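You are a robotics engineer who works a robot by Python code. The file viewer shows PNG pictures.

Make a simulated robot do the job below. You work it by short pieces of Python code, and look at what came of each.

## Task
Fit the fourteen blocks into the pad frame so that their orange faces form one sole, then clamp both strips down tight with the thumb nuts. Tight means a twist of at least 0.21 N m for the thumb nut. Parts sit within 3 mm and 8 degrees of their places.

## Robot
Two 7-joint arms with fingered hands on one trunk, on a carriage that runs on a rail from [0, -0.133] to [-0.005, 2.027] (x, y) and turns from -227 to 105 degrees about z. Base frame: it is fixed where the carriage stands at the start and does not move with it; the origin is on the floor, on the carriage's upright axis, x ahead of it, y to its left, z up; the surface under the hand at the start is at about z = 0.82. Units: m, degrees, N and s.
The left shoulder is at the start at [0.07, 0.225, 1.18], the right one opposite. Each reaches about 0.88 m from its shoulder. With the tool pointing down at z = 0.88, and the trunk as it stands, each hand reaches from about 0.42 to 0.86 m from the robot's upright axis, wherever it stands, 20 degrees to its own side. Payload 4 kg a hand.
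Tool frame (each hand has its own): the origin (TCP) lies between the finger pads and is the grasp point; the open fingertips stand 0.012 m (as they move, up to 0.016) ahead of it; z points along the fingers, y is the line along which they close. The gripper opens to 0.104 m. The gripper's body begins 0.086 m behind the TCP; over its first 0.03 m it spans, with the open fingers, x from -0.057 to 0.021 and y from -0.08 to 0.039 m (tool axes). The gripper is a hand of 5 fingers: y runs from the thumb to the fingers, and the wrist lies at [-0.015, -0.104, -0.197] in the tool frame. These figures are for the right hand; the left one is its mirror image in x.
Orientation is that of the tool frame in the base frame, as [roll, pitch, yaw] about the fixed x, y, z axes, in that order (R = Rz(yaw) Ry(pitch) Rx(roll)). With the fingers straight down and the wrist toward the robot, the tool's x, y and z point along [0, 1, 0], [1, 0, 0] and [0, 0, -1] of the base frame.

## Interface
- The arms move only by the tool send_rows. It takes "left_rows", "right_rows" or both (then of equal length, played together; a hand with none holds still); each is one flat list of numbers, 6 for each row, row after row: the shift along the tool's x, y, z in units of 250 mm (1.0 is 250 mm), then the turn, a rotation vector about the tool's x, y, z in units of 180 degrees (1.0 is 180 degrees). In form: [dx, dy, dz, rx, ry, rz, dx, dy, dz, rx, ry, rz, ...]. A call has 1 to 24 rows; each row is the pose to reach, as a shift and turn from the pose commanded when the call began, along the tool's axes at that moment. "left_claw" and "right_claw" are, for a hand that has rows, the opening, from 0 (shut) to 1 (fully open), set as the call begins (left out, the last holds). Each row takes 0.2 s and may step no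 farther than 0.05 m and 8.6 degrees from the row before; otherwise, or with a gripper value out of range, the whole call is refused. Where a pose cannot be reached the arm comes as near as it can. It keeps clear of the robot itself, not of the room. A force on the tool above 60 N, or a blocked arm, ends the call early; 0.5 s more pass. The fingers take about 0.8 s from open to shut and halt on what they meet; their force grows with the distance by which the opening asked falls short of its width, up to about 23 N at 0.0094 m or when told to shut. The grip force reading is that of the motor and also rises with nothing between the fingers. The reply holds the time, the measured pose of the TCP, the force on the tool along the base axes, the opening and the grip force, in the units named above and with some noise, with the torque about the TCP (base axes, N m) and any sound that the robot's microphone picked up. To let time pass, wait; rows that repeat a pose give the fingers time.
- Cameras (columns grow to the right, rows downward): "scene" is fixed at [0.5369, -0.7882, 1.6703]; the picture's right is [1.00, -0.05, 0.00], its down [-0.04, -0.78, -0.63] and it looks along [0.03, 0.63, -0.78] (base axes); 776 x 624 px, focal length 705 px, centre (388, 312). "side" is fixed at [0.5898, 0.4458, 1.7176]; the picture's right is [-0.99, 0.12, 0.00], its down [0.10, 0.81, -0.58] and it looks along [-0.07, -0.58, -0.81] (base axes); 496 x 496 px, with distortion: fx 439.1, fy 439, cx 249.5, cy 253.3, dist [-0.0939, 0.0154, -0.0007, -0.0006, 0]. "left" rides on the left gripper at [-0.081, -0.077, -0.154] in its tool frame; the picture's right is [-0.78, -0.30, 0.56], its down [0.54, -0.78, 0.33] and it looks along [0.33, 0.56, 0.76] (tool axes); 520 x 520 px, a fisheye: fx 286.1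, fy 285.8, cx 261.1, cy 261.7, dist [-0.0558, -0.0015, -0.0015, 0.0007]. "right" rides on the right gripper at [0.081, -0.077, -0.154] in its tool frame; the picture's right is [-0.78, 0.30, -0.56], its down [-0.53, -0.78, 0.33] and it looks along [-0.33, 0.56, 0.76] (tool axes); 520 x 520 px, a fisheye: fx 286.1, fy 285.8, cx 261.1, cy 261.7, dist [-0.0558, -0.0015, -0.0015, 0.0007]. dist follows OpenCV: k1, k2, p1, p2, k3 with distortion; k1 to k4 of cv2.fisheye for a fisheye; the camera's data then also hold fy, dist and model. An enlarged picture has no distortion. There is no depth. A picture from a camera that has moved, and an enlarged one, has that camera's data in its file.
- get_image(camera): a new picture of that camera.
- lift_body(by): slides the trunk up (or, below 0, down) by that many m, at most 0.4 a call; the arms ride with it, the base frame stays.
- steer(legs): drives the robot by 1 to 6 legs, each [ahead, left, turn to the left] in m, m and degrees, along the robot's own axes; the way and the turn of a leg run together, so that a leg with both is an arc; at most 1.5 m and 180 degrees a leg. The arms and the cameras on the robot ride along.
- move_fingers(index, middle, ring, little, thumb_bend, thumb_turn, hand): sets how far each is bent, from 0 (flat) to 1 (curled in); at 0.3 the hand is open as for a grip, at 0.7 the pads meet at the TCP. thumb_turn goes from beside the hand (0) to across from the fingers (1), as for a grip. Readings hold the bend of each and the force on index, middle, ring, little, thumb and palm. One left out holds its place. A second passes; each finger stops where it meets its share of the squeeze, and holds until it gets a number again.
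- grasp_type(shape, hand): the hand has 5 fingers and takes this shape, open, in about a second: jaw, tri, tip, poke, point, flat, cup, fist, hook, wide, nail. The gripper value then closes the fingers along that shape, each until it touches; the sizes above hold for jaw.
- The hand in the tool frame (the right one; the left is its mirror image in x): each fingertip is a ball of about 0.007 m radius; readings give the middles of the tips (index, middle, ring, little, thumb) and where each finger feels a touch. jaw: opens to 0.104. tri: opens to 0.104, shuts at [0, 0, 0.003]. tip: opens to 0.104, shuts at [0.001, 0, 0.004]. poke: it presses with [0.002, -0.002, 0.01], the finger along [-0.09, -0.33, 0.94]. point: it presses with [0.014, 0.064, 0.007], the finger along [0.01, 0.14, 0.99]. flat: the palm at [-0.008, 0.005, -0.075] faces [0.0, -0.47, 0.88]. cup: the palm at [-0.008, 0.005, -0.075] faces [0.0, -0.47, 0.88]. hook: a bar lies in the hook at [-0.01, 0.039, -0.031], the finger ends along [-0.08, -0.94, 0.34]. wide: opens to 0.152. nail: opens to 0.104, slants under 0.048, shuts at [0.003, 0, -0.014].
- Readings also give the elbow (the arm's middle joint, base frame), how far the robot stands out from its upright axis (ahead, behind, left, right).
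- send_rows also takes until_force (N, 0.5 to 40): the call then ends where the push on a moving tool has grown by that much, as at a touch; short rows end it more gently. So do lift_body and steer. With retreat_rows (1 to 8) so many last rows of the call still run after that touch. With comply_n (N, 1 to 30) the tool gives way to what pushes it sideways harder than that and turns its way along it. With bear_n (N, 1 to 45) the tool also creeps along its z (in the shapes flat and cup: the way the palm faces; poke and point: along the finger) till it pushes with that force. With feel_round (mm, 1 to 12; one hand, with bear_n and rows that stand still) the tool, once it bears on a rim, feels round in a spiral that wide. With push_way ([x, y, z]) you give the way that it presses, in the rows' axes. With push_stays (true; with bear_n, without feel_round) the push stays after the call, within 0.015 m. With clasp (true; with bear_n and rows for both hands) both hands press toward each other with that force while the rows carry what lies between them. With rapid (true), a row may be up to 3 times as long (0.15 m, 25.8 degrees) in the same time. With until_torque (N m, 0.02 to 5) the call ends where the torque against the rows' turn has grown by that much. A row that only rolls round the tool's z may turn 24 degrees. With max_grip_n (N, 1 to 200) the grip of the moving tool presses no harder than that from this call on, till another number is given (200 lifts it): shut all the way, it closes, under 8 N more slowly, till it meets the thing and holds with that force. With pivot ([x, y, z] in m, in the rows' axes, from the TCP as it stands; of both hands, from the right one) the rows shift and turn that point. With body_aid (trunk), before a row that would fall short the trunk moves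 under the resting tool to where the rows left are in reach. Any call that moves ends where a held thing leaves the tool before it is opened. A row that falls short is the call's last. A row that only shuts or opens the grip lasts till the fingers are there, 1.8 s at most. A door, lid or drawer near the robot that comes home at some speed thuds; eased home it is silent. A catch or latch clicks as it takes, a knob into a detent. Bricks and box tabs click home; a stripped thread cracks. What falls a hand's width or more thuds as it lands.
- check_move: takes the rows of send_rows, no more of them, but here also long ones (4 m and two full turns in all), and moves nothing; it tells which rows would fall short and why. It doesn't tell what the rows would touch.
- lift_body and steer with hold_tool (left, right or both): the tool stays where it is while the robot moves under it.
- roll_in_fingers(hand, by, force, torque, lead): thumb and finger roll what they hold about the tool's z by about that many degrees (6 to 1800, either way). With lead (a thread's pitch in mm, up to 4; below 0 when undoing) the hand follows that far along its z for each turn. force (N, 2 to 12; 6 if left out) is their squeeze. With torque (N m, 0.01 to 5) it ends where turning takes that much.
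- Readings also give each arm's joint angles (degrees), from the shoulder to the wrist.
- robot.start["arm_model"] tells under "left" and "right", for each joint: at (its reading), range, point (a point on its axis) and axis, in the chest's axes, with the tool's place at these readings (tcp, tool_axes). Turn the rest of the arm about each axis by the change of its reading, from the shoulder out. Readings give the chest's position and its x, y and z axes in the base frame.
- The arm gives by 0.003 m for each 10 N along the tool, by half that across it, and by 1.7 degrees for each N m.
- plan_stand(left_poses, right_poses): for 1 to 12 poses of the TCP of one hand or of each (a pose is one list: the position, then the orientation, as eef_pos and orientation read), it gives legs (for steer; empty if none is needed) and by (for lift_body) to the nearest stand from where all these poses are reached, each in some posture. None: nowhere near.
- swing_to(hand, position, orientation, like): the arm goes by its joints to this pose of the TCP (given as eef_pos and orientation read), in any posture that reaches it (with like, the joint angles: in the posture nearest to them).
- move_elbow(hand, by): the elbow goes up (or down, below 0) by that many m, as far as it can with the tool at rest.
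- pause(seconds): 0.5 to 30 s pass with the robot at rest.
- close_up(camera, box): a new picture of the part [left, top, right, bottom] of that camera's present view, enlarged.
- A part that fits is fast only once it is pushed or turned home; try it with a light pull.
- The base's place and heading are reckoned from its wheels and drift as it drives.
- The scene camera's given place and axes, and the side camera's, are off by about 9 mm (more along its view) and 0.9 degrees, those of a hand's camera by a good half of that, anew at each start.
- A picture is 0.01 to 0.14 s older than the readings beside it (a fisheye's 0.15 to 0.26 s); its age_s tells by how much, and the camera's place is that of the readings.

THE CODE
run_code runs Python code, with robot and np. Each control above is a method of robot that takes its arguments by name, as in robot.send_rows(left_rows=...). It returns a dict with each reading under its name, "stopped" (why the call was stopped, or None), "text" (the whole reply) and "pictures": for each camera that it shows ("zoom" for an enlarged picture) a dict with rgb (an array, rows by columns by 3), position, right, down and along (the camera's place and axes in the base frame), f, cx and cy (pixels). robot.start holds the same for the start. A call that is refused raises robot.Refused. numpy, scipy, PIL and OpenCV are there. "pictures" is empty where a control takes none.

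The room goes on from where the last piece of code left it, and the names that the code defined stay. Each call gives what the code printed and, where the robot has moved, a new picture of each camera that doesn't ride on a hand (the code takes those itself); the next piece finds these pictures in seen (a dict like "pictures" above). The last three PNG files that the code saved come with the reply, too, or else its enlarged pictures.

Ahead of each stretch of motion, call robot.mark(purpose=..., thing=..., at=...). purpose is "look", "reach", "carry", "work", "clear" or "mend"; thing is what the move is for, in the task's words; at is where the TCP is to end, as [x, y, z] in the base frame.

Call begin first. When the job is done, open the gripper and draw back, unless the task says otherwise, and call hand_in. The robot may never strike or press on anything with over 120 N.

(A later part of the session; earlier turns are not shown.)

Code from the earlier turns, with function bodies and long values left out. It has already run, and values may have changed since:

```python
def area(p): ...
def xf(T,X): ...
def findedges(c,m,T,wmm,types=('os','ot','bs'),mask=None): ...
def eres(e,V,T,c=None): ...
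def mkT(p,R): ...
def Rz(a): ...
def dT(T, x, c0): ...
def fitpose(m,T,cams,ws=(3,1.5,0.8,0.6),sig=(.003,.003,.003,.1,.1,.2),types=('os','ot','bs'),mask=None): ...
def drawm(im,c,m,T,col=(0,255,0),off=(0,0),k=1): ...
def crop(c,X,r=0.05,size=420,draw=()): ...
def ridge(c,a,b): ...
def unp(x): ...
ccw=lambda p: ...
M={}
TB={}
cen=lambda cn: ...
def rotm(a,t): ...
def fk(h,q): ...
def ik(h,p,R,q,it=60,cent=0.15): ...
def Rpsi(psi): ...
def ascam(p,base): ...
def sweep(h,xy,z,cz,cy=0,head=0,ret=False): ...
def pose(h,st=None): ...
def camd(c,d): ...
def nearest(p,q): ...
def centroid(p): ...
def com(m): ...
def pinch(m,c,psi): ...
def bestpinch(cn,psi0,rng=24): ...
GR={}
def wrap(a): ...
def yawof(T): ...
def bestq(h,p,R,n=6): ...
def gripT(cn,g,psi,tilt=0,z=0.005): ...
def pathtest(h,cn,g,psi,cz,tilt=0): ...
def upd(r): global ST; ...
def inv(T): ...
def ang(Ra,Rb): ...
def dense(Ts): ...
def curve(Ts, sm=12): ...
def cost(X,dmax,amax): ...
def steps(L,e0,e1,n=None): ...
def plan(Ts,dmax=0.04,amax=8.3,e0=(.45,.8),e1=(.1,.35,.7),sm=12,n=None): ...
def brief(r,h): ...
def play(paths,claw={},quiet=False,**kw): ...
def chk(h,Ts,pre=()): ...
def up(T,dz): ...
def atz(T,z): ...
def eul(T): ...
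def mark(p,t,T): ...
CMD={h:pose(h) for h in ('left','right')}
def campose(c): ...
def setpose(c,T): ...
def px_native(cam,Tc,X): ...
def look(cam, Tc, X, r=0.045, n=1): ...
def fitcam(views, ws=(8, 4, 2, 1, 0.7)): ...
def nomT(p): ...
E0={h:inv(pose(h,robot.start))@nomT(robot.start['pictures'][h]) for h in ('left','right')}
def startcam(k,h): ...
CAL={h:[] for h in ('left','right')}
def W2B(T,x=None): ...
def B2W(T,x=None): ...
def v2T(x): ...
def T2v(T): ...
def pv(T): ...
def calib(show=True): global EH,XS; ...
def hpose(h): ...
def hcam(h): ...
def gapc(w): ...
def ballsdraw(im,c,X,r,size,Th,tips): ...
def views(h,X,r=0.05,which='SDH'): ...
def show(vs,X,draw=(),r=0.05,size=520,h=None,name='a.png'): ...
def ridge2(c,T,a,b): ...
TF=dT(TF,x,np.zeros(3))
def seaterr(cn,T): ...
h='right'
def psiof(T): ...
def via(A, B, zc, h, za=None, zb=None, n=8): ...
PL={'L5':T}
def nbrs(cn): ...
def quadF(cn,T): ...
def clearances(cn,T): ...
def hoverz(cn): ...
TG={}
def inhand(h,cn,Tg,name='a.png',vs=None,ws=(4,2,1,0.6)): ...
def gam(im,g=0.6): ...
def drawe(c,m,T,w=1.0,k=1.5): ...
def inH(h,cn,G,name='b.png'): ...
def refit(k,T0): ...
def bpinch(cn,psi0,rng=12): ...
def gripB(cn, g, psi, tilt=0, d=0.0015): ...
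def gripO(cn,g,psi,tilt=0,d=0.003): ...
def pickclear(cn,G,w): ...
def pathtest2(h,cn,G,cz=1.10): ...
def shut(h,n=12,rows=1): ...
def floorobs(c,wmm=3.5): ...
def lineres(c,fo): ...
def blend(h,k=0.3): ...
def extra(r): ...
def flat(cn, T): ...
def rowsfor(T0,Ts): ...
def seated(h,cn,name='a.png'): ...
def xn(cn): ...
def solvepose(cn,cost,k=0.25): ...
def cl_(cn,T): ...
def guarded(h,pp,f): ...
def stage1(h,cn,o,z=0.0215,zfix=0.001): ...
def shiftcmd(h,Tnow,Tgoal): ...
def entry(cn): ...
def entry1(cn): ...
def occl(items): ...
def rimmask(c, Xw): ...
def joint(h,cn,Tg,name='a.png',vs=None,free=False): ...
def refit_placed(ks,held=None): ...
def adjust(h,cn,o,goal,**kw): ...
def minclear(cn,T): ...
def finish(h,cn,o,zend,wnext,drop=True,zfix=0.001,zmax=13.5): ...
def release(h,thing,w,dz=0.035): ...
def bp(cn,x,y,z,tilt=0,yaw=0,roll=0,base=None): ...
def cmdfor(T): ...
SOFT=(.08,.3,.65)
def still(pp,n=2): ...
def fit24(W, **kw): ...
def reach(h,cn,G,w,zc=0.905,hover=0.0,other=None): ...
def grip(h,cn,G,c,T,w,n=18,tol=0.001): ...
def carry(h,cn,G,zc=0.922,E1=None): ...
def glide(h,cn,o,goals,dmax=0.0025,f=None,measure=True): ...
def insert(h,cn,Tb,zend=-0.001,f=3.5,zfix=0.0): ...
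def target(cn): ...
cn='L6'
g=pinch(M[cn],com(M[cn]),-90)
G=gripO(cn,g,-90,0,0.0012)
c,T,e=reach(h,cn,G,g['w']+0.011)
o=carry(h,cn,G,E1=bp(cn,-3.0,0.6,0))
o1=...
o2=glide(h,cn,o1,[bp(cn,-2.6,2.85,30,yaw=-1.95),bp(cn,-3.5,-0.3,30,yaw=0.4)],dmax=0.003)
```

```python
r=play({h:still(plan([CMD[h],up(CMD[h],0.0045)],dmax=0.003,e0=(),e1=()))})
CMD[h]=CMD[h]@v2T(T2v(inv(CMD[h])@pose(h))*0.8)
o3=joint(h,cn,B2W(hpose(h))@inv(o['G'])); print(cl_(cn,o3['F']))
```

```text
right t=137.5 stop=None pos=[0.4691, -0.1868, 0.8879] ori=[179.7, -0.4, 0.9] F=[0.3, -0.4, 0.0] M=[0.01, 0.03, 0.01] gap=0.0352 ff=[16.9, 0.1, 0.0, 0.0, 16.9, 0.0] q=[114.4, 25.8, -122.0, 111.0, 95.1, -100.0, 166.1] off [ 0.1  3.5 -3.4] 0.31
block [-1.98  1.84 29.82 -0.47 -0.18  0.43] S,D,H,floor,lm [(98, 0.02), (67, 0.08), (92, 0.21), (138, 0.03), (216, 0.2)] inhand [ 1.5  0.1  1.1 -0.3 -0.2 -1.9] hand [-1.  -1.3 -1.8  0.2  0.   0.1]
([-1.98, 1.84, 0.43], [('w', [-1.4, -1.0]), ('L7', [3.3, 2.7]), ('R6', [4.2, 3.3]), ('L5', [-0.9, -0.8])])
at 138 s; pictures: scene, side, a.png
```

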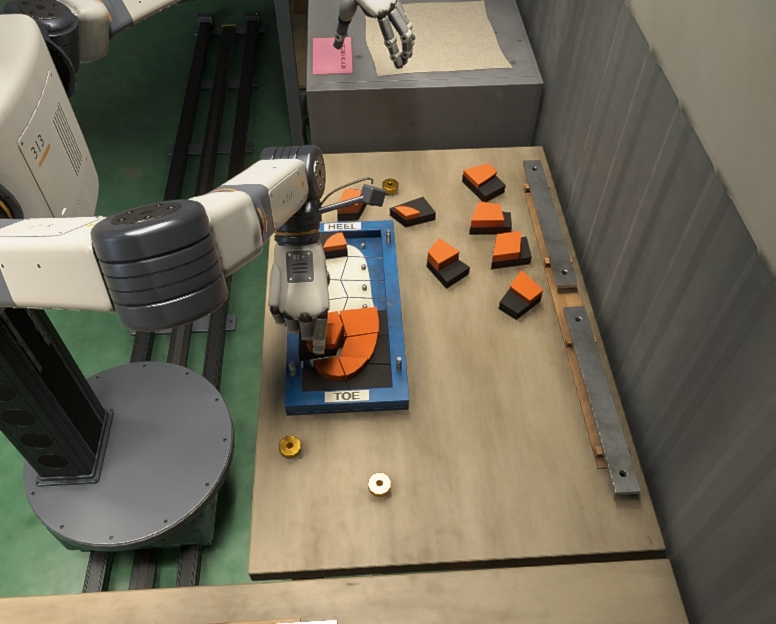

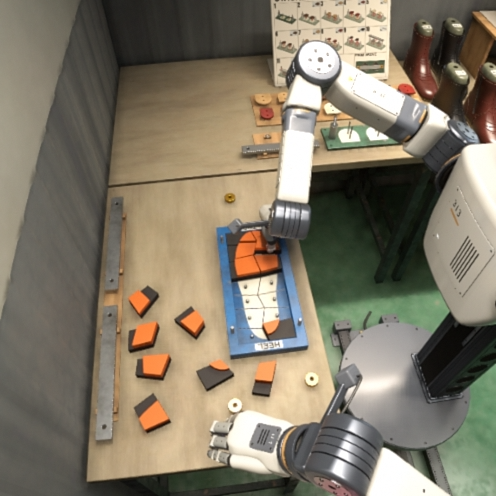

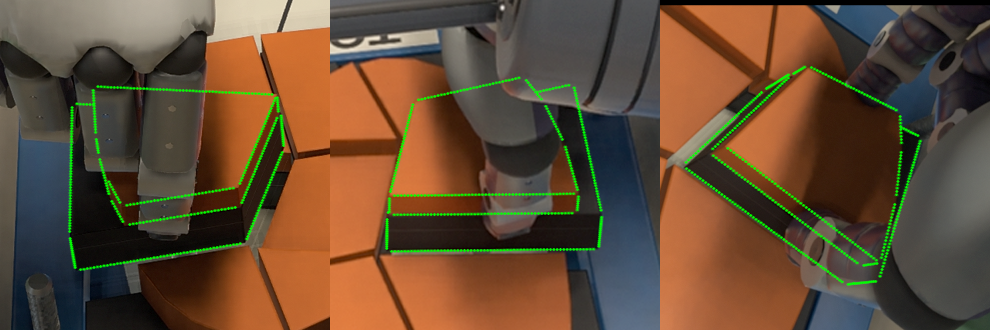

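```python
def guarded(h,pp,f):
    allp=[CMD[h]]+pp; r=play({h:pp},until_force=f)
    if r['stopped']:
        k=int(r['stopped'].split('row ')[1].split()[0].strip(':')); a,b=allp[k-1],allp[k]
        d=b[:3,3]-a[:3,3]; t=np.clip((pose(h)[:3,3]-a[:3,3])@d/(d@d+1e-12),0,1)
        CMD[h]=a@v2T(T2v(inv(a)@b)*t)
    return r
o4=glide(h,cn,o3,[bp(cn,-3.5,-0.3,29.5,yaw=0.5),bp(cn,-3.2,-0.2,22.5,yaw=0.5),bp(cn,-1.5,3.6,22.5,yaw=0.5),bp(cn,3.8,0.5,22.5,yaw=0.3),bp(cn,0.3,0.3,21.5,yaw=0.4)],dmax=0.0025,f=6)
refit_placed(['R6','L7','L5'],(M[cn],o4['F'])); print(cl_(cn,o4['F'])); print(cl_(cn,entry(cn)))
```

```text
right t=140.5 stop=None pos=[0.4714, -0.1898, 0.8791] ori=[-179.9, 0.1, 1.0] F=[0.2, -0.2, 0.1] M=[-0.02, 0.04, 0.01] gap=0.0352 ff=[16.9, 0.0, 0.0, 0.1, 17.1, 0.0] q=[113.3, 26.1, -122.2, 110.5, 94.3, -99.3, 165.6] off [-0.1 -0.5 -1.2] 0.41
block [-0.96  0.92 21.29  0.46  0.54  1.46] S,D,H,floor,lm [(83, 0.05), (63, 0.09), (91, 0.08), (141, 0.02), (188, 0.32)] inhand [-1.3 -0.1 -0.9  0.6  0.2  1. ] hand [-0.8 -0.1 -0.9  0.   0.2  0.1]
R6 [-0.36  0.37  1.75] -> [-0.38  0.27  1.68] [(36, 196, 0.06), (42, 203, 0.04)] [0.04 0.06 0.15]
L7 [0.2  0.15 1.  ] -> [0.19 0.14 0.99] [(50, 148, 0.11), (20, 194, 0.03)] [0.06 0.06 0.22]
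L5 [ 0.11 -0.18  0.25] -> [0.66 0.71 1.03] [(7, 184, 0.06), (79, 215, 0.02)] [0.03 0.04 0.12]
([-0.96, 0.92, 1.46], [('w', [-0.8, 0.5]), ('L7', [1.7, 2.0]), ('R6', [2.7, 2.6]), ('L5', [0.8, 1.1])])
([0.36, 0.5, 0.79], [('w', [0.8, 1.5]), ('L7', [1.4, 1.1]), ('R6', [1.5, 0.9]), ('L5', [1.4, 1.0])])
at 141 s; pictures: scene, side, a.png
```

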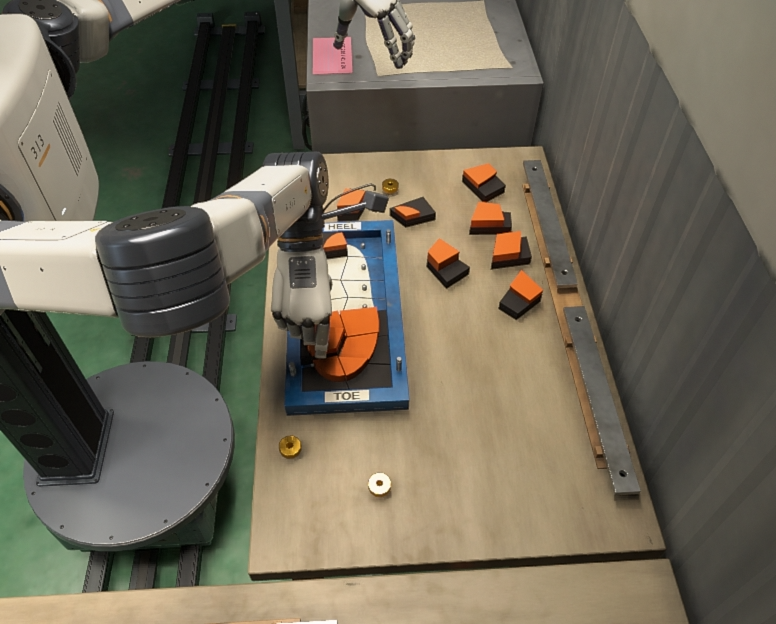

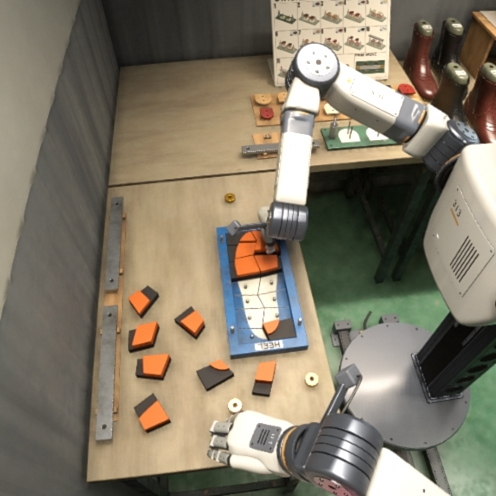

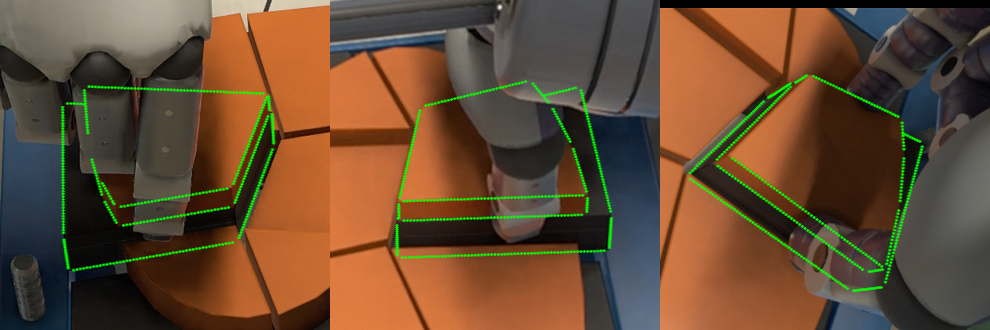

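```python
def finish(h,cn,o,zend,wnext,drop=True,zmax=13.5):
    r,zb=insert(h,cn,o['F'],zend=zend)
    if drop or zb>0.003:
        o2=joint(h,cn,B2W(hpose(h))@inv(o['G']),'b.png'); e=seaterr(cn,o2['F'])
        zc_=xf(inv(TF)@o2['F'],np.c_[M[cn]['blk'],np.zeros(4)])[:,2].max()*1000
        if e[2]>zmax or zc_>17 or np.hypot(e[0],e[1])>1.9 or np.abs(e[3:5]).max()>4: print('NOT RELEASED',zc_); return o2
    release(h,'block',wnext); T,vs=seated(h,cn); e=seaterr(cn,T); blend(h,0.25)
    if abs(e[2])<0.9 and np.abs(e[3:5]).max()<1.8: PL[cn]=flat(cn,T); print('SEATED',cn)
    else: print('CHECK',cn)
    return T
T=finish(h,cn,o4,0.0105,0.048,zmax=16)
```

```text
right t=142.7 stop=stopped in row 8 (right hand): the force on the tool changed by as much as was asked; the commanded pose now lies on the row's line, as far along as the tool got pos=[0.4723, -0.1912, 0.8734] ori=[179.6, -0.6, 0.2] F=[0.2, 0.7, -0.3] M=[-0.01, 0.01, 0.01] gap=0.0352 ff=[17.8, 0.0, 0.0, 0.0, 17.0, 0.0] q=[112.6, 25.7, -122.6, 110.2, 93.5, -99.3, 166.9] off [ 0.  -1.4  3.9] 0.37
block bottom about 15.6 mm
block [ 0.79 -0.46 15.58 -0.19 -0.14  0.65] S,D,H,floor,lm [(62, 0.04), (58, 0.15), (76, 0.05), (144, 0.01), (211, 0.15)] inhand [-0.1  0.3  0.2  0.  -0.  -0.1] hand [-0.1 -0.5  0.8 -0.2  0.1  0.2]
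block [ 0.26  0.75  0.03  1.08  0.53 -0.28] S,D,H,floor,lm [(41, 0.08), (39, 0.01), (37, 0.05), (138, 0.01), (214, 0.13)] inhand [ 0.4  0.5  0.   1.1  0.5 -0.3] hand [-1.1 -0.3  0.7 -0.1  0.1  0.2]
SEATED L6
at 145 s; pictures: scene, side, b.png, a.png
```

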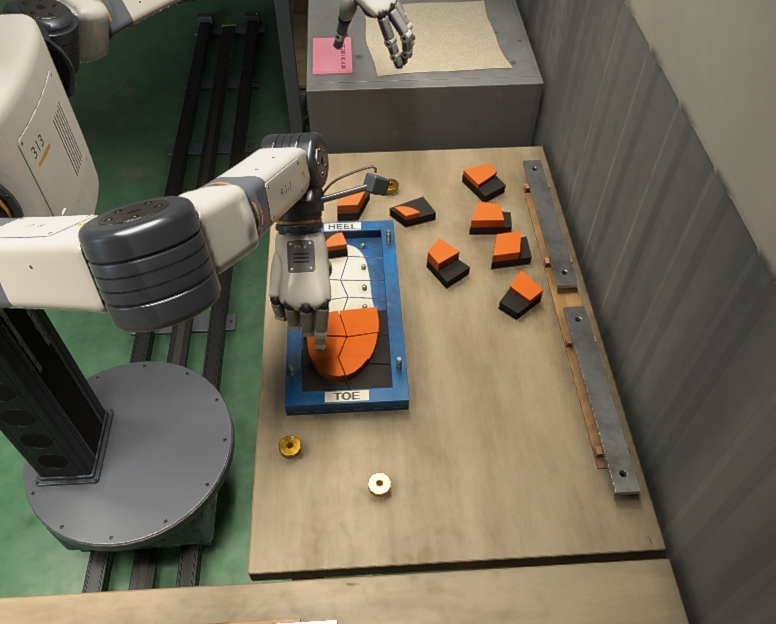

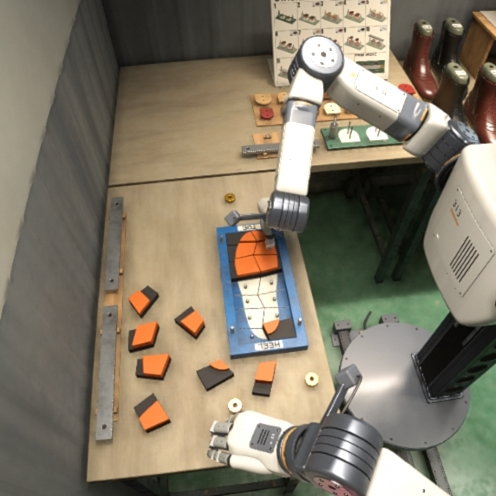

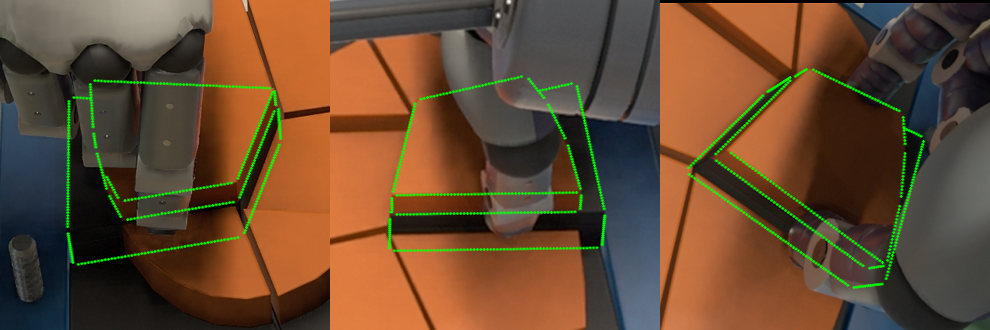

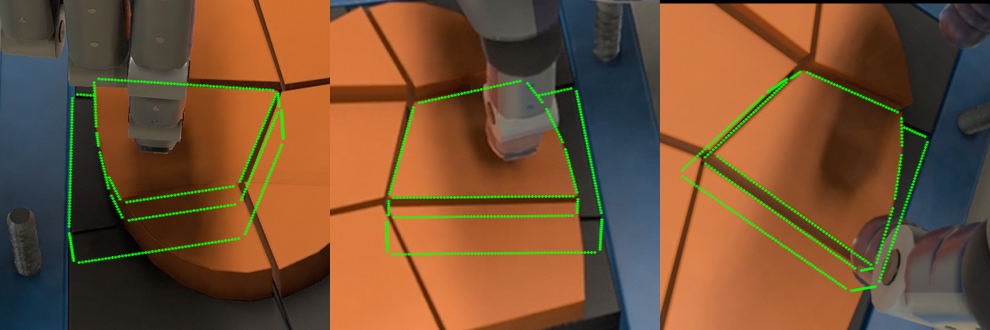

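```python
src12=r'''
def biased(cn):
    # seat pushed away from the cells still to be filled
    r=int(cn[1]); by=0; ks=[cn[0]+str(r+1),cn[0]+str(r-1)]; free=[k in M and k not in PL for k in ks]
    if free[0] and not free[1]: by=0.9
    if free[1] and not free[0]: by=-0.9
    bx=0 if xn(cn) in PL else (0.9 if cn[0]=='R' else -0.9)
    return bp(cn,bx,by,0,base=TG[cn])
def target(cn): return solvepose(cn,lambda n,d:np.exp(-d/0.6)*(n in PL or n=='w'),1.2)
def insert(h,cn,Tb,zend=-0.001,f=3.5):
    z0=seaterr(cn,Tb)[2]/1000; En=entry(cn); TG[cn]=target(cn); pp=[]; zz=pose(h)[2,3]; cur=CMD[h]
    def seg(T,dm,**k):
        nonlocal cur,pp
        N=shiftcmd(h,Tb,T); pp+=plan([cur,N],dmax=dm,amax=2,e0=k.get('e0',()),e1=k.get('e1',()),sm=0); cur=N
    if z0>0.024: seg(up(entry1(cn),z0-0.0015),0.0025); seg(up(entry1(cn),0.025),0.003); seg(up(En,0.021),0.0025)
    elif z0>0.016: seg(up(En,max(0.0205,z0-0.002)),0.002)
    if z0>0.016: seg(up(En,0.016),0.0013)
    if zend<0.0095: seg(up(TG[cn],min(0.0095,z0-0.001)),0.0035)
    if zend<0.003: seg(up(TG[cn],0.005),0.0045); seg(up(biased(cn),0.002),0.003); seg(up(biased(cn),zend),0.002)
    else: seg(up(TG[cn],zend),0.003)
    r=guarded(h,pp,f)
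    zb=z0+pose(h)[2,3]-zz; print('block bottom about %.1f mm'%(zb*1000)); return r,zb
'''
exec(src12)
cn='L2'; g=GR[cn,-9,0]; G=gripO(cn,g,-9,0,0.001)
c,T,e=reach(h,cn,G,g['w']+0.011,hover=0.0012)
assert np.abs(e).max()<0.004
grip(h,cn,G,c,T,g['w'])
refit_placed(['L1']); print(cl_(cn,entry1(cn)),cl_(cn,entry(cn)))
o=carry(h,cn,G)
```

```text
right t=149.0 stop=None pos=[0.7847, -0.0873, 0.8546] ori=[-179.7, -0.1, 126.3] F=[0.2, -0.1, 1.1] M=[0.01, -0.01, -0.02] gap=0.0458 ff=[0.0, 0.0, 0.0, 0.1, 0.0, 0.0] q=[86.8, 9.4, -95.4, 31.1, 105.1, -49.0, -19.3] off [-0.8 -1.7  3.4] 0.4
grip error in block axes [-1.19 -0.3   2.63] [(150, 189, 0.05)] [ 0.24  0.19 -0.95 -0.02 -0.01 -0.  ]
right t=150.7 stop=None pos=[0.7855, -0.0859, 0.85] ori=[-179.7, -0.1, 126.3] F=[1.2, -0.3, -0.6] M=[0.0, 0.03, -0.03] gap=0.0297 ff=[14.2, 0.0, 0.0, 0.0, 14.4, 0.0] q=[86.4, 9.1, -95.3, 30.8, 104.9, -48.7, -19.5] off [-0.6 -1.4  2.6] 0.4
L1 [ 0.69 -0.2   0.84] -> [ 0.7  -0.2   0.87] [(11, 169, 0.12), (67, 171, 0.08)] [0.05 0.05 0.21]
([0.37, -1.18, 0.21], [('w', [1.0, 1.1]), ('L1', [2.4, 1.6])]) ([0.92, -0.84, 0.25], [('w', [1.5, 1.7]), ('L1', [2.1, 1.3])])
right t=153.9 stop=None pos=[0.4834, -0.015, 0.8915] ori=[-180.0, 0.1, 81.6] F=[-0.7, 0.3, -1.7] M=[0.0, 0.01, 0.0] gap=0.0279 ff=[16.7, 0.0, 0.0, 0.1, 16.9, 0.0] q=[114.9, 15.9, -117.1, 118.1, 66.2, -74.6, 115.8] off [-2.9  0.6  1.6] 0.23
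block [-2.55 -0.46 33.66 -1.03 -0.14  0.2 ] S,D,H,floor,lm [(122, 0.06), (135, 0.06), (147, 0.07), (29, 0.02), (61, 0.14)] inhand [ 0.1  0.5  0.6 -1.  -0.2 -0.3] hand [-1.6  0.3  0.8 -0.  -0.   0.1]
([-2.55, -0.46, 0.2], [('w', [-1.9, -1.8]), ('L1', [1.2, 0.4])])
at 154 s; pictures: scene, side, c.png, a.png
```

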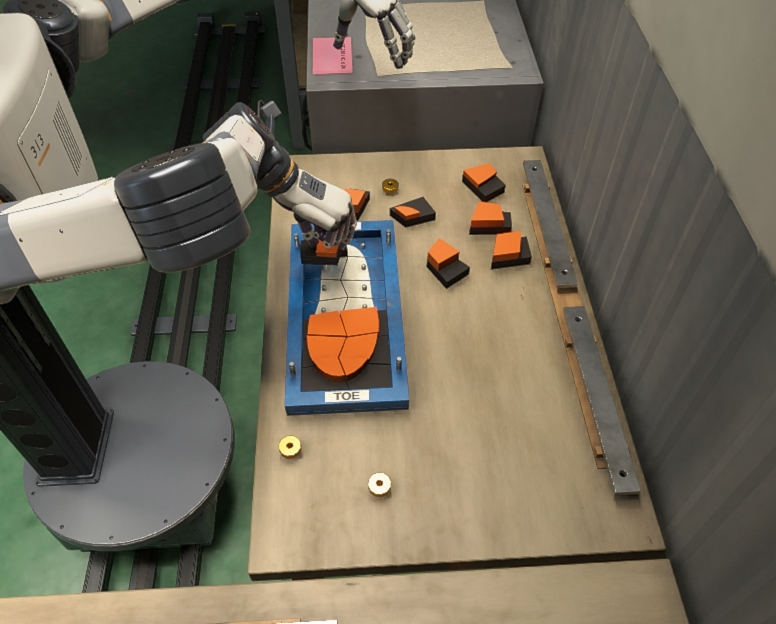

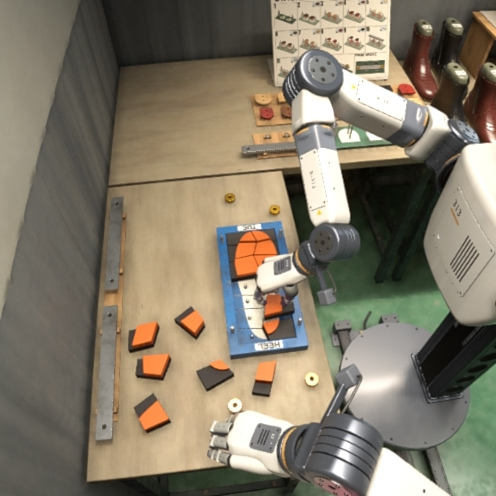

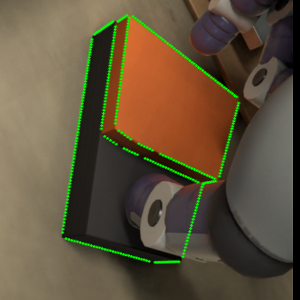

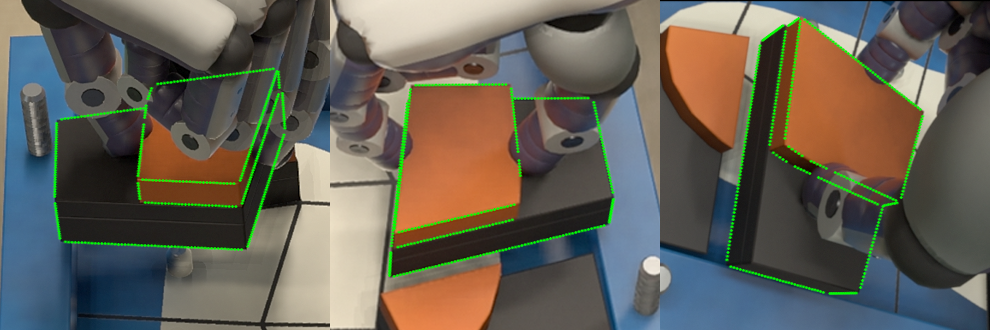

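```python
_play=play
def play(paths,claw={},quiet=False,**kw):
    r=_play(paths,claw,quiet,**kw)
    if not r['stopped'] and 'bear_n' not in kw:
        for h_,Ts in paths.items():
            if len(Ts)>3 and np.abs(Ts[-1]-Ts[-2]).max()<1e-6 and abs(r[h_+'_contact_force'][2])<2.5: blend(h_,0.3)
    return r
blend(h,0.3)
T=finish(h,cn,o,-0.001,0.046,drop=False)
```

```text
right t=157.6 stop=stopped in row 16 (right hand): the force on the tool changed by as much as was asked; the commanded pose now lies on the row's line, as far along as the tool got pos=[0.4899, -0.0159, 0.8661] ori=[-179.6, -0.6, 81.5] F=[-0.1, 0.3, 0.4] M=[0.02, 0.04, 0.0] gap=0.028 ff=[17.0, 0.1, 0.0, 0.1, 19.1, 0.1] q=[111.5, 16.0, -118.7, 117.2, 62.1, -73.5, 117.2] off [ 2.5 -1.3 10.5] 0.47
block bottom about 8.3 mm
block [ 2.29 -2.35  8.68  0.3  -0.2   2.43] S,D,H,floor,lm [(120, 0.07), (84, 0.08), (89, 0.06), (16, 0.05), (49, 0.16)] inhand [-0.1 -1.2 -0.1  0.4 -0.3  2.4] hand [-0.8 -0.6  2.6  0.  -0.  -0.2]
NOT RELEASED 8.950583354610206
at 158 s; pictures: scene, side, b.png
```

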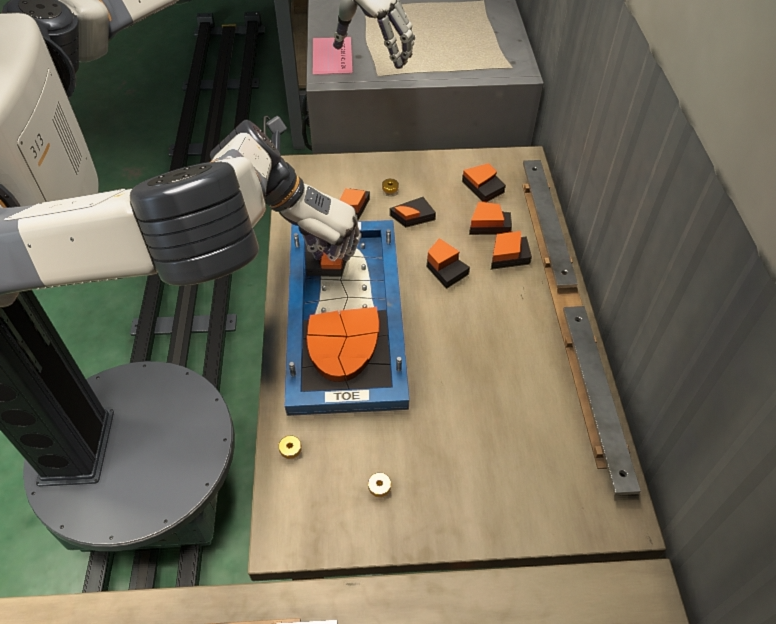

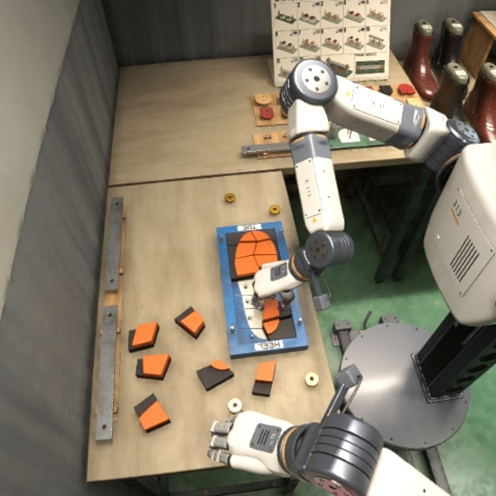

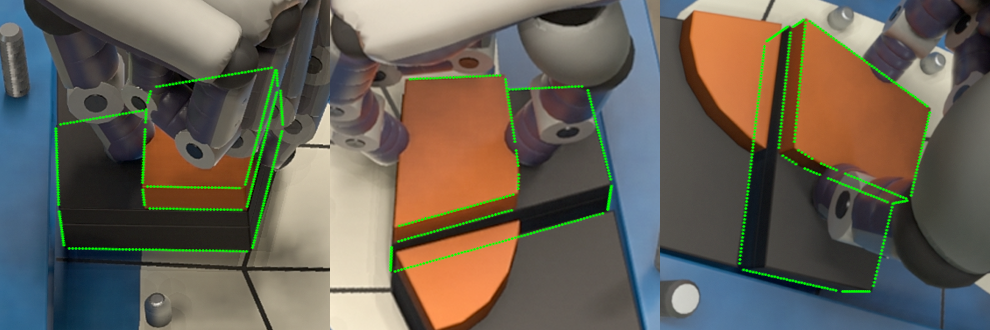

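```python
o2=T; CMD[h]=CMD[h]@v2T(T2v(inv(CMD[h])@pose(h))*0.7)
o3=glide(h,cn,o2,[bp(cn,2.3,-2.3,11,yaw=2.4),up(TG[cn],0.0105)],dmax=0.0025); print(cl_(cn,o3['F']))
if np.hypot(*seaterr(cn,o3['F'])[:2])<2.5: T=finish(h,cn,o3,-0.001,0.051,drop=False)
```

```text
right t=158.8 stop=None pos=[0.4881, -0.0143, 0.8676] ori=[-179.8, -0.5, 79.9] F=[-1.2, 0.1, -1.3] M=[-0.02, 0.0, -0.01] gap=0.0267 ff=[16.6, 0.1, 0.0, 0.1, 16.9, 0.0] q=[111.4, 15.2, -118.2, 116.9, 62.9, -74.9, 118.6] off [ 0.7 -0.4  1.1] 0.39
block [ 1.37 -0.45  9.38 -1.04  0.45  0.22] S,D,H,floor,lm [(106, 0.08), (79, 0.06), (93, 0.09), (17, 0.05), (41, 0.16)] inhand [ 0.  -0.  -0.  -1.   0.6 -0.5] hand [-0.4 -0.2 -0.  -0.  -0.  -0.1]
([1.37, -0.45, 0.22], [('w', [2.0, 2.1]), ('L1', [1.8, 1.0])])
right t=160.3 stop=stopped in row 5 (right hand): the force on the tool changed by as much as was asked; the commanded pose now lies on the row's line, as far along as the tool got pos=[0.4855, -0.0143, 0.8617] ori=[-179.7, -1.6, 80.3] F=[2.1, -1.5, -1.1] M=[-0.03, -0.09, 0.02] gap=0.0264 ff=[18.2, 0.0, 0.0, 0.1, 15.5, 0.0] q=[110.5, 15.7, -118.3, 117.8, 61.1, -74.5, 119.6] off [ 0.2 -1.   5.2] 0.29
block bottom about 3.5 mm
block [-0.67  0.5   4.23 -1.03  0.35 -0.4 ] S,D,H,floor,lm [(116, 0.09), (76, 0.05), (65, 0.06), (16, 0.05), (41, 0.29)] inhand [ 0.6  0.4  0.  -1.3  0.1 -1.1] hand [-0.6 -0.2  1.4  0.2  0.   0. ]
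block [-0.16  0.5  -0.26  0.07 -0.49  0.47] S,D,H,floor,lm [(105, 0.1), (70, 0.07), (81, 0.04), (64, 0.03), (40, 0.2)] inhand [-0.3  0.5 -0.3  0.1 -0.5  0.5] hand [-1.4 -0.3 -1.5 -0.  -0.  -0. ]
SEATED L2
at 163 s; pictures: scene, side, b.png, a.png
```

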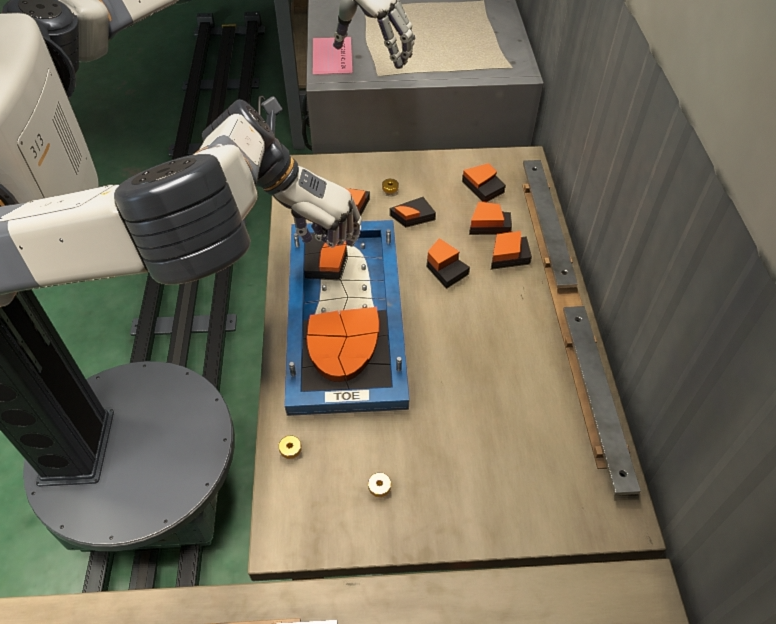

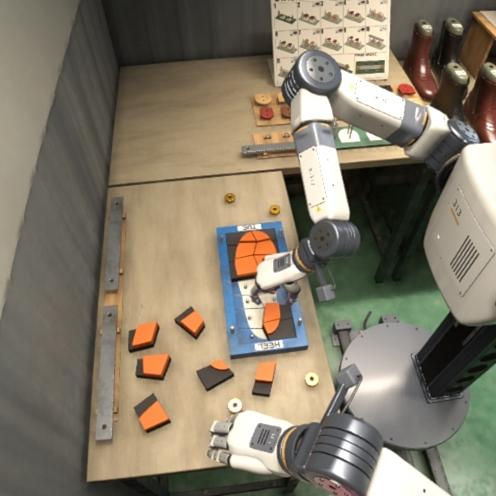

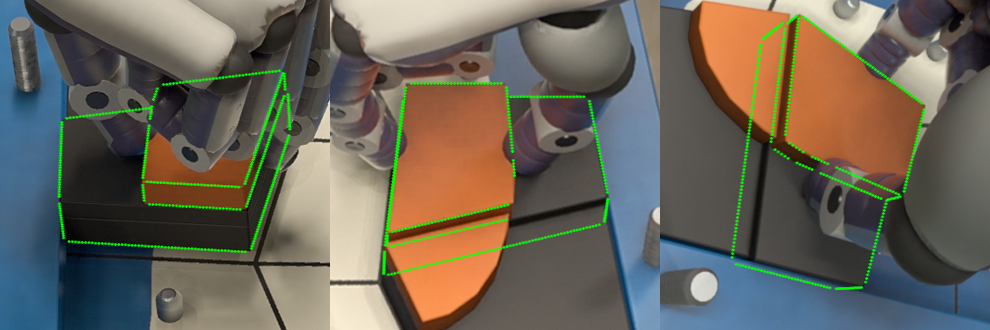

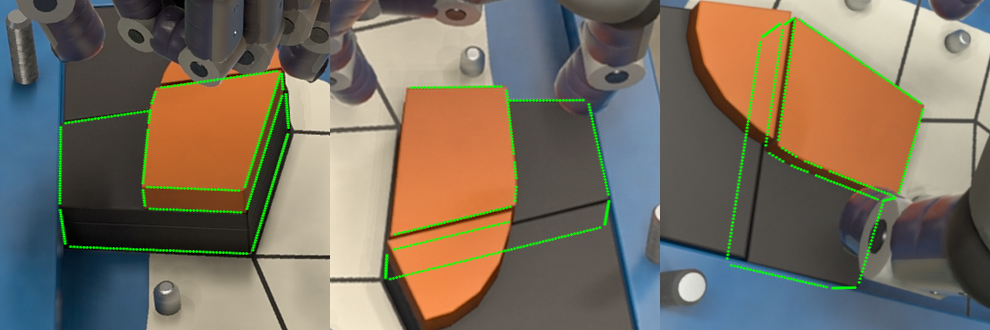

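```python
def guarded(h,pp,f):
    allp=[CMD[h]]+pp; r=play({h:pp},until_force=f)
    if r['stopped']:
        k=int(r['stopped'].split('row ')[1].split()[0].strip(':')); a,b=allp[k-1],allp[k]
        d=b[:3,3]-a[:3,3]; t=np.clip((pose(h)[:3,3]-a[:3,3])@d/(d@d+1e-12),0,1)
        CMD[h]=a@v2T(T2v(inv(a)@b)*t)
    return r
def preledge(h,cn,o,z=21.3):
    E1=entry1(cn); z0=seaterr(cn,o['F'])[2]
    if any(k in PL for k in nbrs(cn)): E1=solvepose(cn,lambda n,d:np.exp(-d/1.3)*(1 if n in PL else 0),0.15)
    o1=glide(h,cn,o,[up(E1,(z0-1.5)/1000),up(E1,0.025),up(entry(cn),z/1000)],dmax=0.0035,f=5); print(cl_(cn,o1['F'])); return o1
blend(h,0.3)
cn='L4'; g=pinch(M[cn],com(M[cn]),165); print(g['ang'],g['w'],g['edge']); G=gripO(cn,g,165,0,0.0028); print(pickclear(cn,G,g['w']+0.01),pathtest2(h,cn,G))
c,T,e=reach(h,cn,G,g['w']+0.011,hover=0.0)
assert np.abs(e).max()<0.004
grip(h,cn,G,c,T,g['w'],13)
refit_placed(['L5','R5']); print(cl_(cn,entry1(cn)),cl_(cn,entry(cn)))
o=carry(h,cn,G)
```

```text
(np.float64(0.7134466363182629), np.float64(1.1659304910783546)) 0.03962388274404983 0.01448380493133867
[('index', np.float64(54.2), 'R4'), ('thumb', np.float64(36.3), 'R4')] pick -15 margins 16/12/16 el 33
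right t=165.2 stop=None pos=[0.7717, 0.0039, 0.8547] ori=[180.0, 0.0, 75.2] F=[0.5, 0.6, -0.4] M=[-0.02, -0.02, -0.03] gap=0.0517 ff=[0.1, 0.0, 0.1, 0.0, 0.1, 0.0] q=[88.9, -6.7, -102.8, 32.4, 67.1, -62.4, 63.8] off [ 0.4 -1.9  1.1] 0.08
grip error in block axes [0.93 0.41 0.86] [(159, 225, 0.03)] [ 1.17 -0.78 -0.17 -0.01  0.01  0.05]
right t=167.3 stop=None pos=[0.7731, 0.0044, 0.8545] ori=[180.0, 0.0, 75.1] F=[0.5, -0.5, 0.2] M=[-0.05, -0.02, 0.01] gap=0.0365 ff=[10.8, 0.0, 0.0, 0.1, 10.7, 0.0] q=[88.8, -7.0, -102.9, 31.8, 67.2, -62.2, 63.5] off [ 0.7 -1.2  1.4] 0.15
L5 [0.66 0.71 1.03] -> [0.67 0.69 1.08] [(64, 184, 0.02), (79, 215, 0.03)] [0.03 0.03 0.09]
R5 [-0.81  0.49  0.23] -> [-0.09  0.56  0.25] [(60, 200, 0.04), (62, 166, 0.04)] [0.07 0.03 0.1 ]
([0.06, 1.67, 0.22], [('w', [0.7, 0.9]), ('L5', [2.3, 1.4])]) ([0.76, 1.47, 0.3], [('w', [1.4, 1.6]), ('L5', [2.0, 1.1])])
right t=173.5 stop=None pos=[0.4795, -0.102, 0.8932] ori=[180.0, 0.1, -104.9] F=[-0.4, 0.2, -0.9] M=[0.0, 0.01, 0.01] gap=0.0361 ff=[11.2, 0.0, 0.0, 0.1, 11.2, 0.0] q=[85.7, 27.0, -84.8, 81.6, 121.2, -104.5, -105.5] off [-0.7 -0.4 -0.2] 0.21
block [-0.3   0.91 29.52  0.28 -0.82  0.46] S,D,H,floor,lm [(36, 0.07), (106, 0.04), (137, 0.09), (65, 0.02), (172, 0.11)] inhand [ 0.  -1.1 -0.6  0.2 -0.8  0.3] hand [-0.2  0.5 -1.3  0.  -0.   0.1]
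([-0.3, 0.91, 0.46], [('w', [0.3, 0.6]), ('L5', [1.5, 0.8])])
at 174 s; pictures: scene, side, c.png, a.png
```

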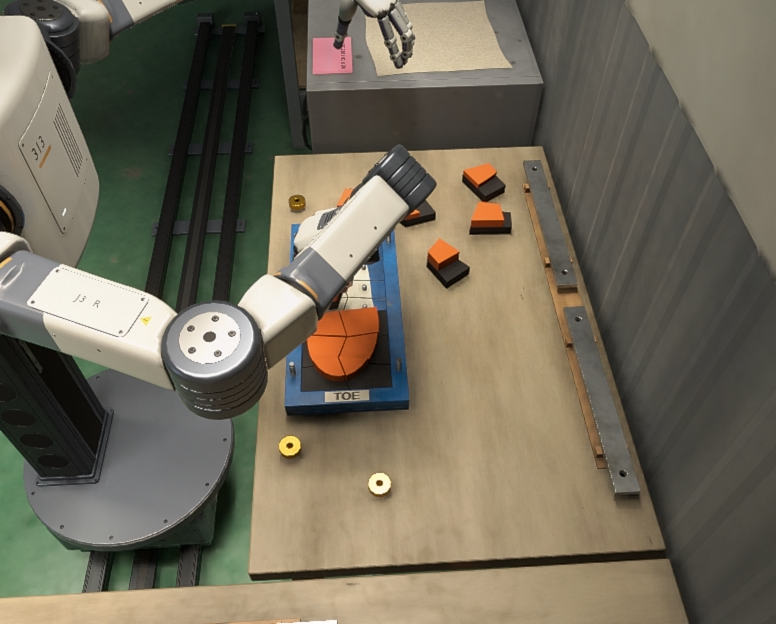

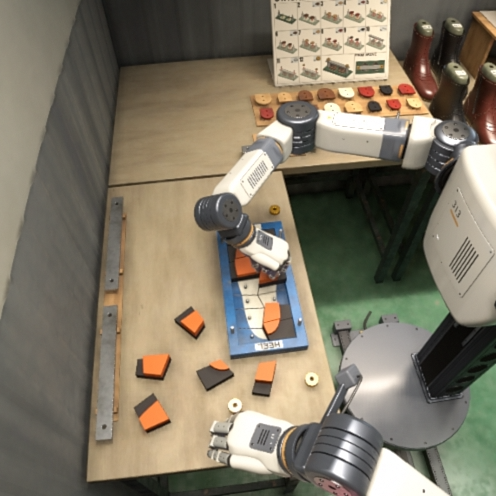

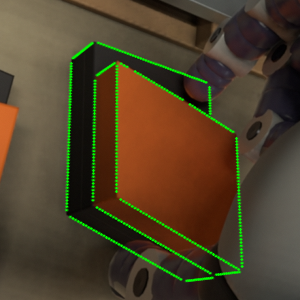

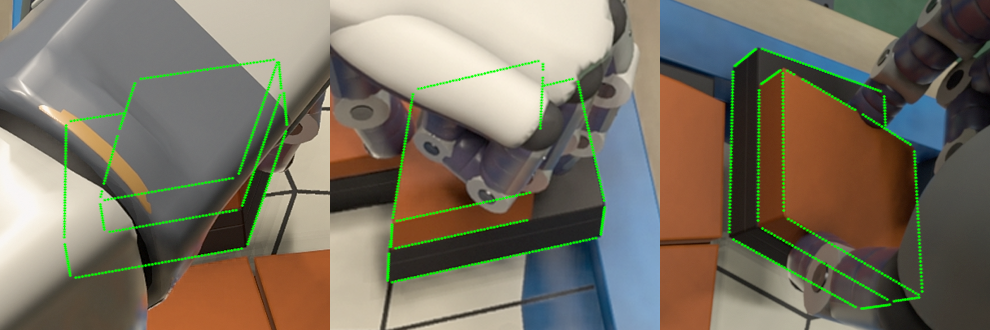

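```python
T=finish(h,cn,o,-0.001,0.051,drop=False)
for hh,ps,tl in [('left',-90,15),('left',-90,22),('left',-90,-15),('left',-90,-22),('left',90,20),('left',90,-20)]:
    g=pinch(M['R4'],com(M['R4']),ps); G_=gripO('R4',g,ps,tl,0.0015); print(hh,ps,tl,np.round(g['ang']),pathtest2(hh,'R4',G_),np.round(xf(TB['R4']@G_,[0.015,-0.104,-0.197]),2),[(a,float(b),c_) for a,b,c_ in pickclear('R4',G_,g['w']+0.01)])
```

```text
right t=177.3 stop=None pos=[0.4791, -0.1034, 0.8628] ori=[179.6, -0.6, -104.8] F=[0.6, 1.1, 1.4] M=[0.02, 0.03, 0.0] gap=0.0361 ff=[11.0, 0.1, 0.0, 0.0, 11.0, 0.1] q=[82.8, 26.7, -85.6, 80.6, 118.7, -103.3, -107.1] off [-0.9 -0.5  0.1] 0.44
block bottom about -0.9 mm
block [ 0.03 -0.65 -0.31  0.07 -0.55 -0.34] S,D,H,floor,lm [(42, 0.05), (63, 0.06), (79, 0.05), (44, 0.02), (127, 0.12)] inhand [-0.1 -0.7 -0.3  0.1 -0.5 -0.3] hand [ 0.3  0.2 -1.6  0.  -0.4 -0.1]
SEATED L4
left -90 15 [4. 7.] pick -96 margins 12/12/36 el 14 [0.73 0.18 1.05] [('index', 75.5, 'L3'), ('thumb', 18.2, 'R2')]
left -90 22 [4. 7.] pick -96 margins 36/36/40 el 38 [0.7  0.19 1.04] [('index', 75.5, 'L3'), ('thumb', 18.2, 'R2')]
left -90 -15 [4. 7.] pick -96 margins -94/-94/29 el 22 [0.83 0.17 1.04] [('index', 75.5, 'L3'), ('thumb', 18.2, 'R2')]
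left -90 -22 [4. 7.] pick -96 margins -104/-1049/-552 el 6 [0.85 0.17 1.03] [('index', 75.5, 'L3'), ('thumb', 18.2, 'R2')]
left 90 20 [7. 4.] pick 84 margins -96/-1392/-1392 el 3 [ 0.8  -0.03  1.04] [('index', 18.2, 'R2'), ('thumb', 75.5, 'L3')]
left 90 -20 [7. 4.] pick 84 margins 13/-47/-38 el 34 [ 0.66 -0.02  1.03] [('index', 18.2, 'R2'), ('thumb', 75.5, 'L3')]
at 179 s; pictures: scene, side, a.png
```

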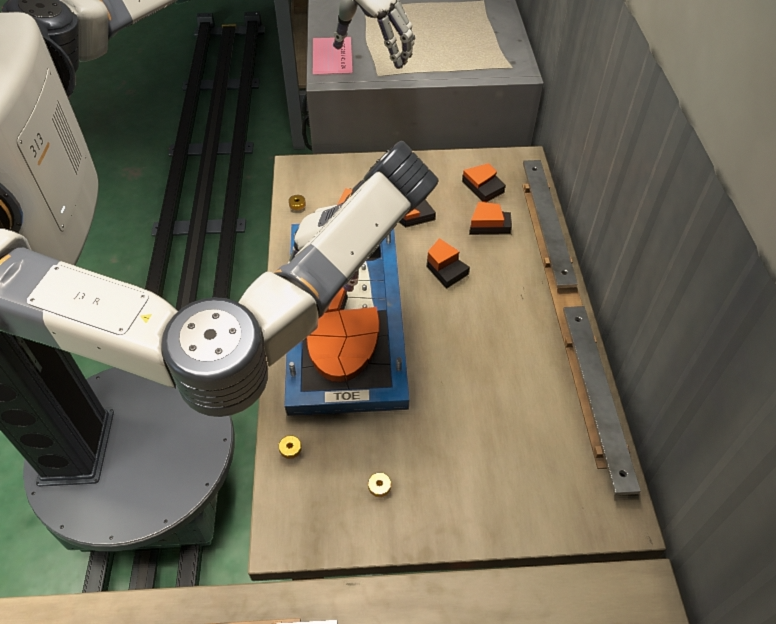

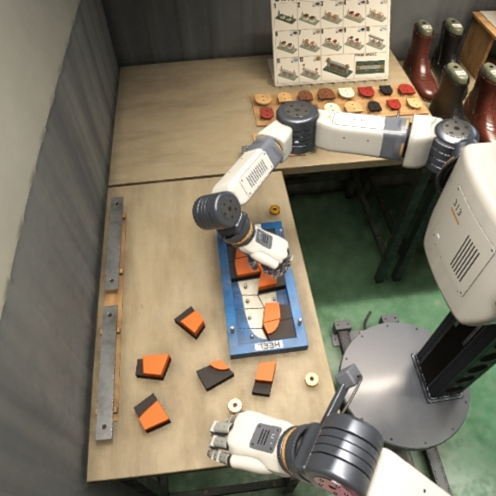

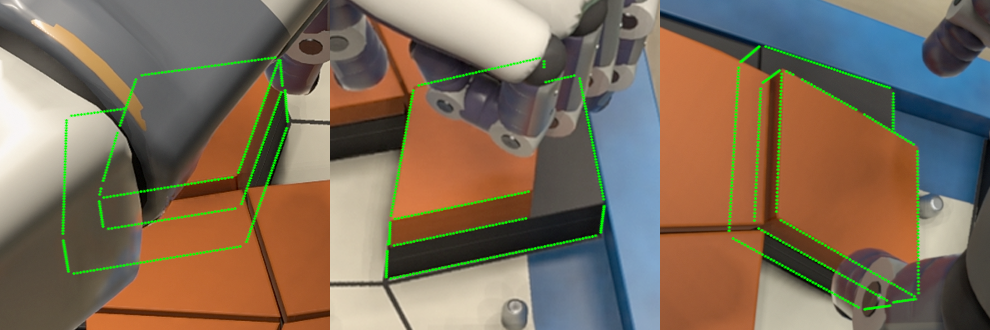

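```python
blend('right',0.4); blend('left',0.6)
h='left'; cn='R1'; g=GR[cn,'B']; G=gripB(cn,g,g['psi']-180,0)
A=W2B(TB[cn]@G); mark('reach','block',A)
r=upd(robot.grasp_type(shape='tip',hand='left'))
Pk=mkT([0.66,-0.55,0.97],Rpsi(25))
Wr=via(CMD['right'],Pk,0.97,'right',za=CMD['right'][2,3]+0.02); Wl=[CMD['left'],up(A,0.06),up(A,0.016)]
pr_=plan(Wr,sm=10); n=max(len(pr_),12); pr_=plan(Wr,sm=10,n=n); pl_=plan(Wl,sm=15,n=n,e1=SOFT)
pr_,pl_=still(pr_),still(pl_); print(len(pr_))
r=robot.check_move(left_rows=rowsfor(CMD['left'],pl_),right_rows=rowsfor(CMD['right'],pr_)); print(r['text'][:300])
assert r['text'].startswith('every')
r=play({'left':pl_,'right':pr_},claw={'left':gapc(g['w']+0.011)})
X=xf(TB[cn],cen(cn))+[0,0,0.01]; Tg=hcam(h)
v2=[(look(h,Tg,xf(TB[k],cen(k)),0.055),M[k],TB[k]) for k in ('R1','R4','L3')]
Tc,inf=fitcam(v2); print(np.round(inf['x']*([1000]*3+[57.3]*3),2),inf['info'])
CAL[h].append((hpose(h),Tc,None,1.0)); calib(0); print(pv(inv(E0[h])@EH[h]),pv(inv(hpose(h))@W2B(Tc)@inv(EH[h])))
vs=views(h,X,0.06); vs['H']=setpose(vs['H'],Tc); show(vs,X,[(M[cn],TB[cn])],0.06,500,h)
```

```text
22
every row is in reach
left fingertips at the last pose, as now bent (base frame): [[0.646, 0.053, 0.852], [0.633, 0.114, 0.898], [0.647, 0.124, 0.906], [0.657, 0.128, 0.91], [0.605, 0.162, 0.853]]
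right fingertips at the last pose, as now bent (base frame): [[0.69, -0.536, 0.965], [0.661, -0.559, 1.
left t=184.9 stop=None pos=[0.6263, 0.1065, 0.8552] ori=[-179.8, 0.3, 20.6] F=[0.3, 0.3, -0.5] M=[0.02, 0.02, 0.01] gap=0.0515 ff=[0.0, 0.0, 0.0, 0.0, 0.0, 0.0] q=[65.2, 31.3, -56.6, 78.4, 84.1, -72.5, -32.3] off [ 0.4 -1.1 -0.7] 0.43
right t=184.9 stop=None pos=[0.6621, -0.5487, 0.968] ori=[-179.6, 0.0, 115.2] F=[0.0, 0.1, -0.3] M=[-0.02, -0.02, 0.01] gap=0.0512 ff=[0.0, 0.0, 0.0, 0.0, 0.0, 0.0] q=[95.5, 55.7, -85.2, 39.1, 109.7, -71.1, -44.4] off [ 2.1  1.3 -2. ] 0.45
[-0.53 -0.31  1.42  0.1   0.17 -0.17] [(101, 141, 0.04), (5, 131, 0.4), (152, 155, 0.05)]
[-0.02  1.22 15.74  0.11  0.54 -0.  ] [-0.12  0.01 -0.8   0.08 -0.07  0.09]
at 185 s; pictures: scene, side, a.png
```

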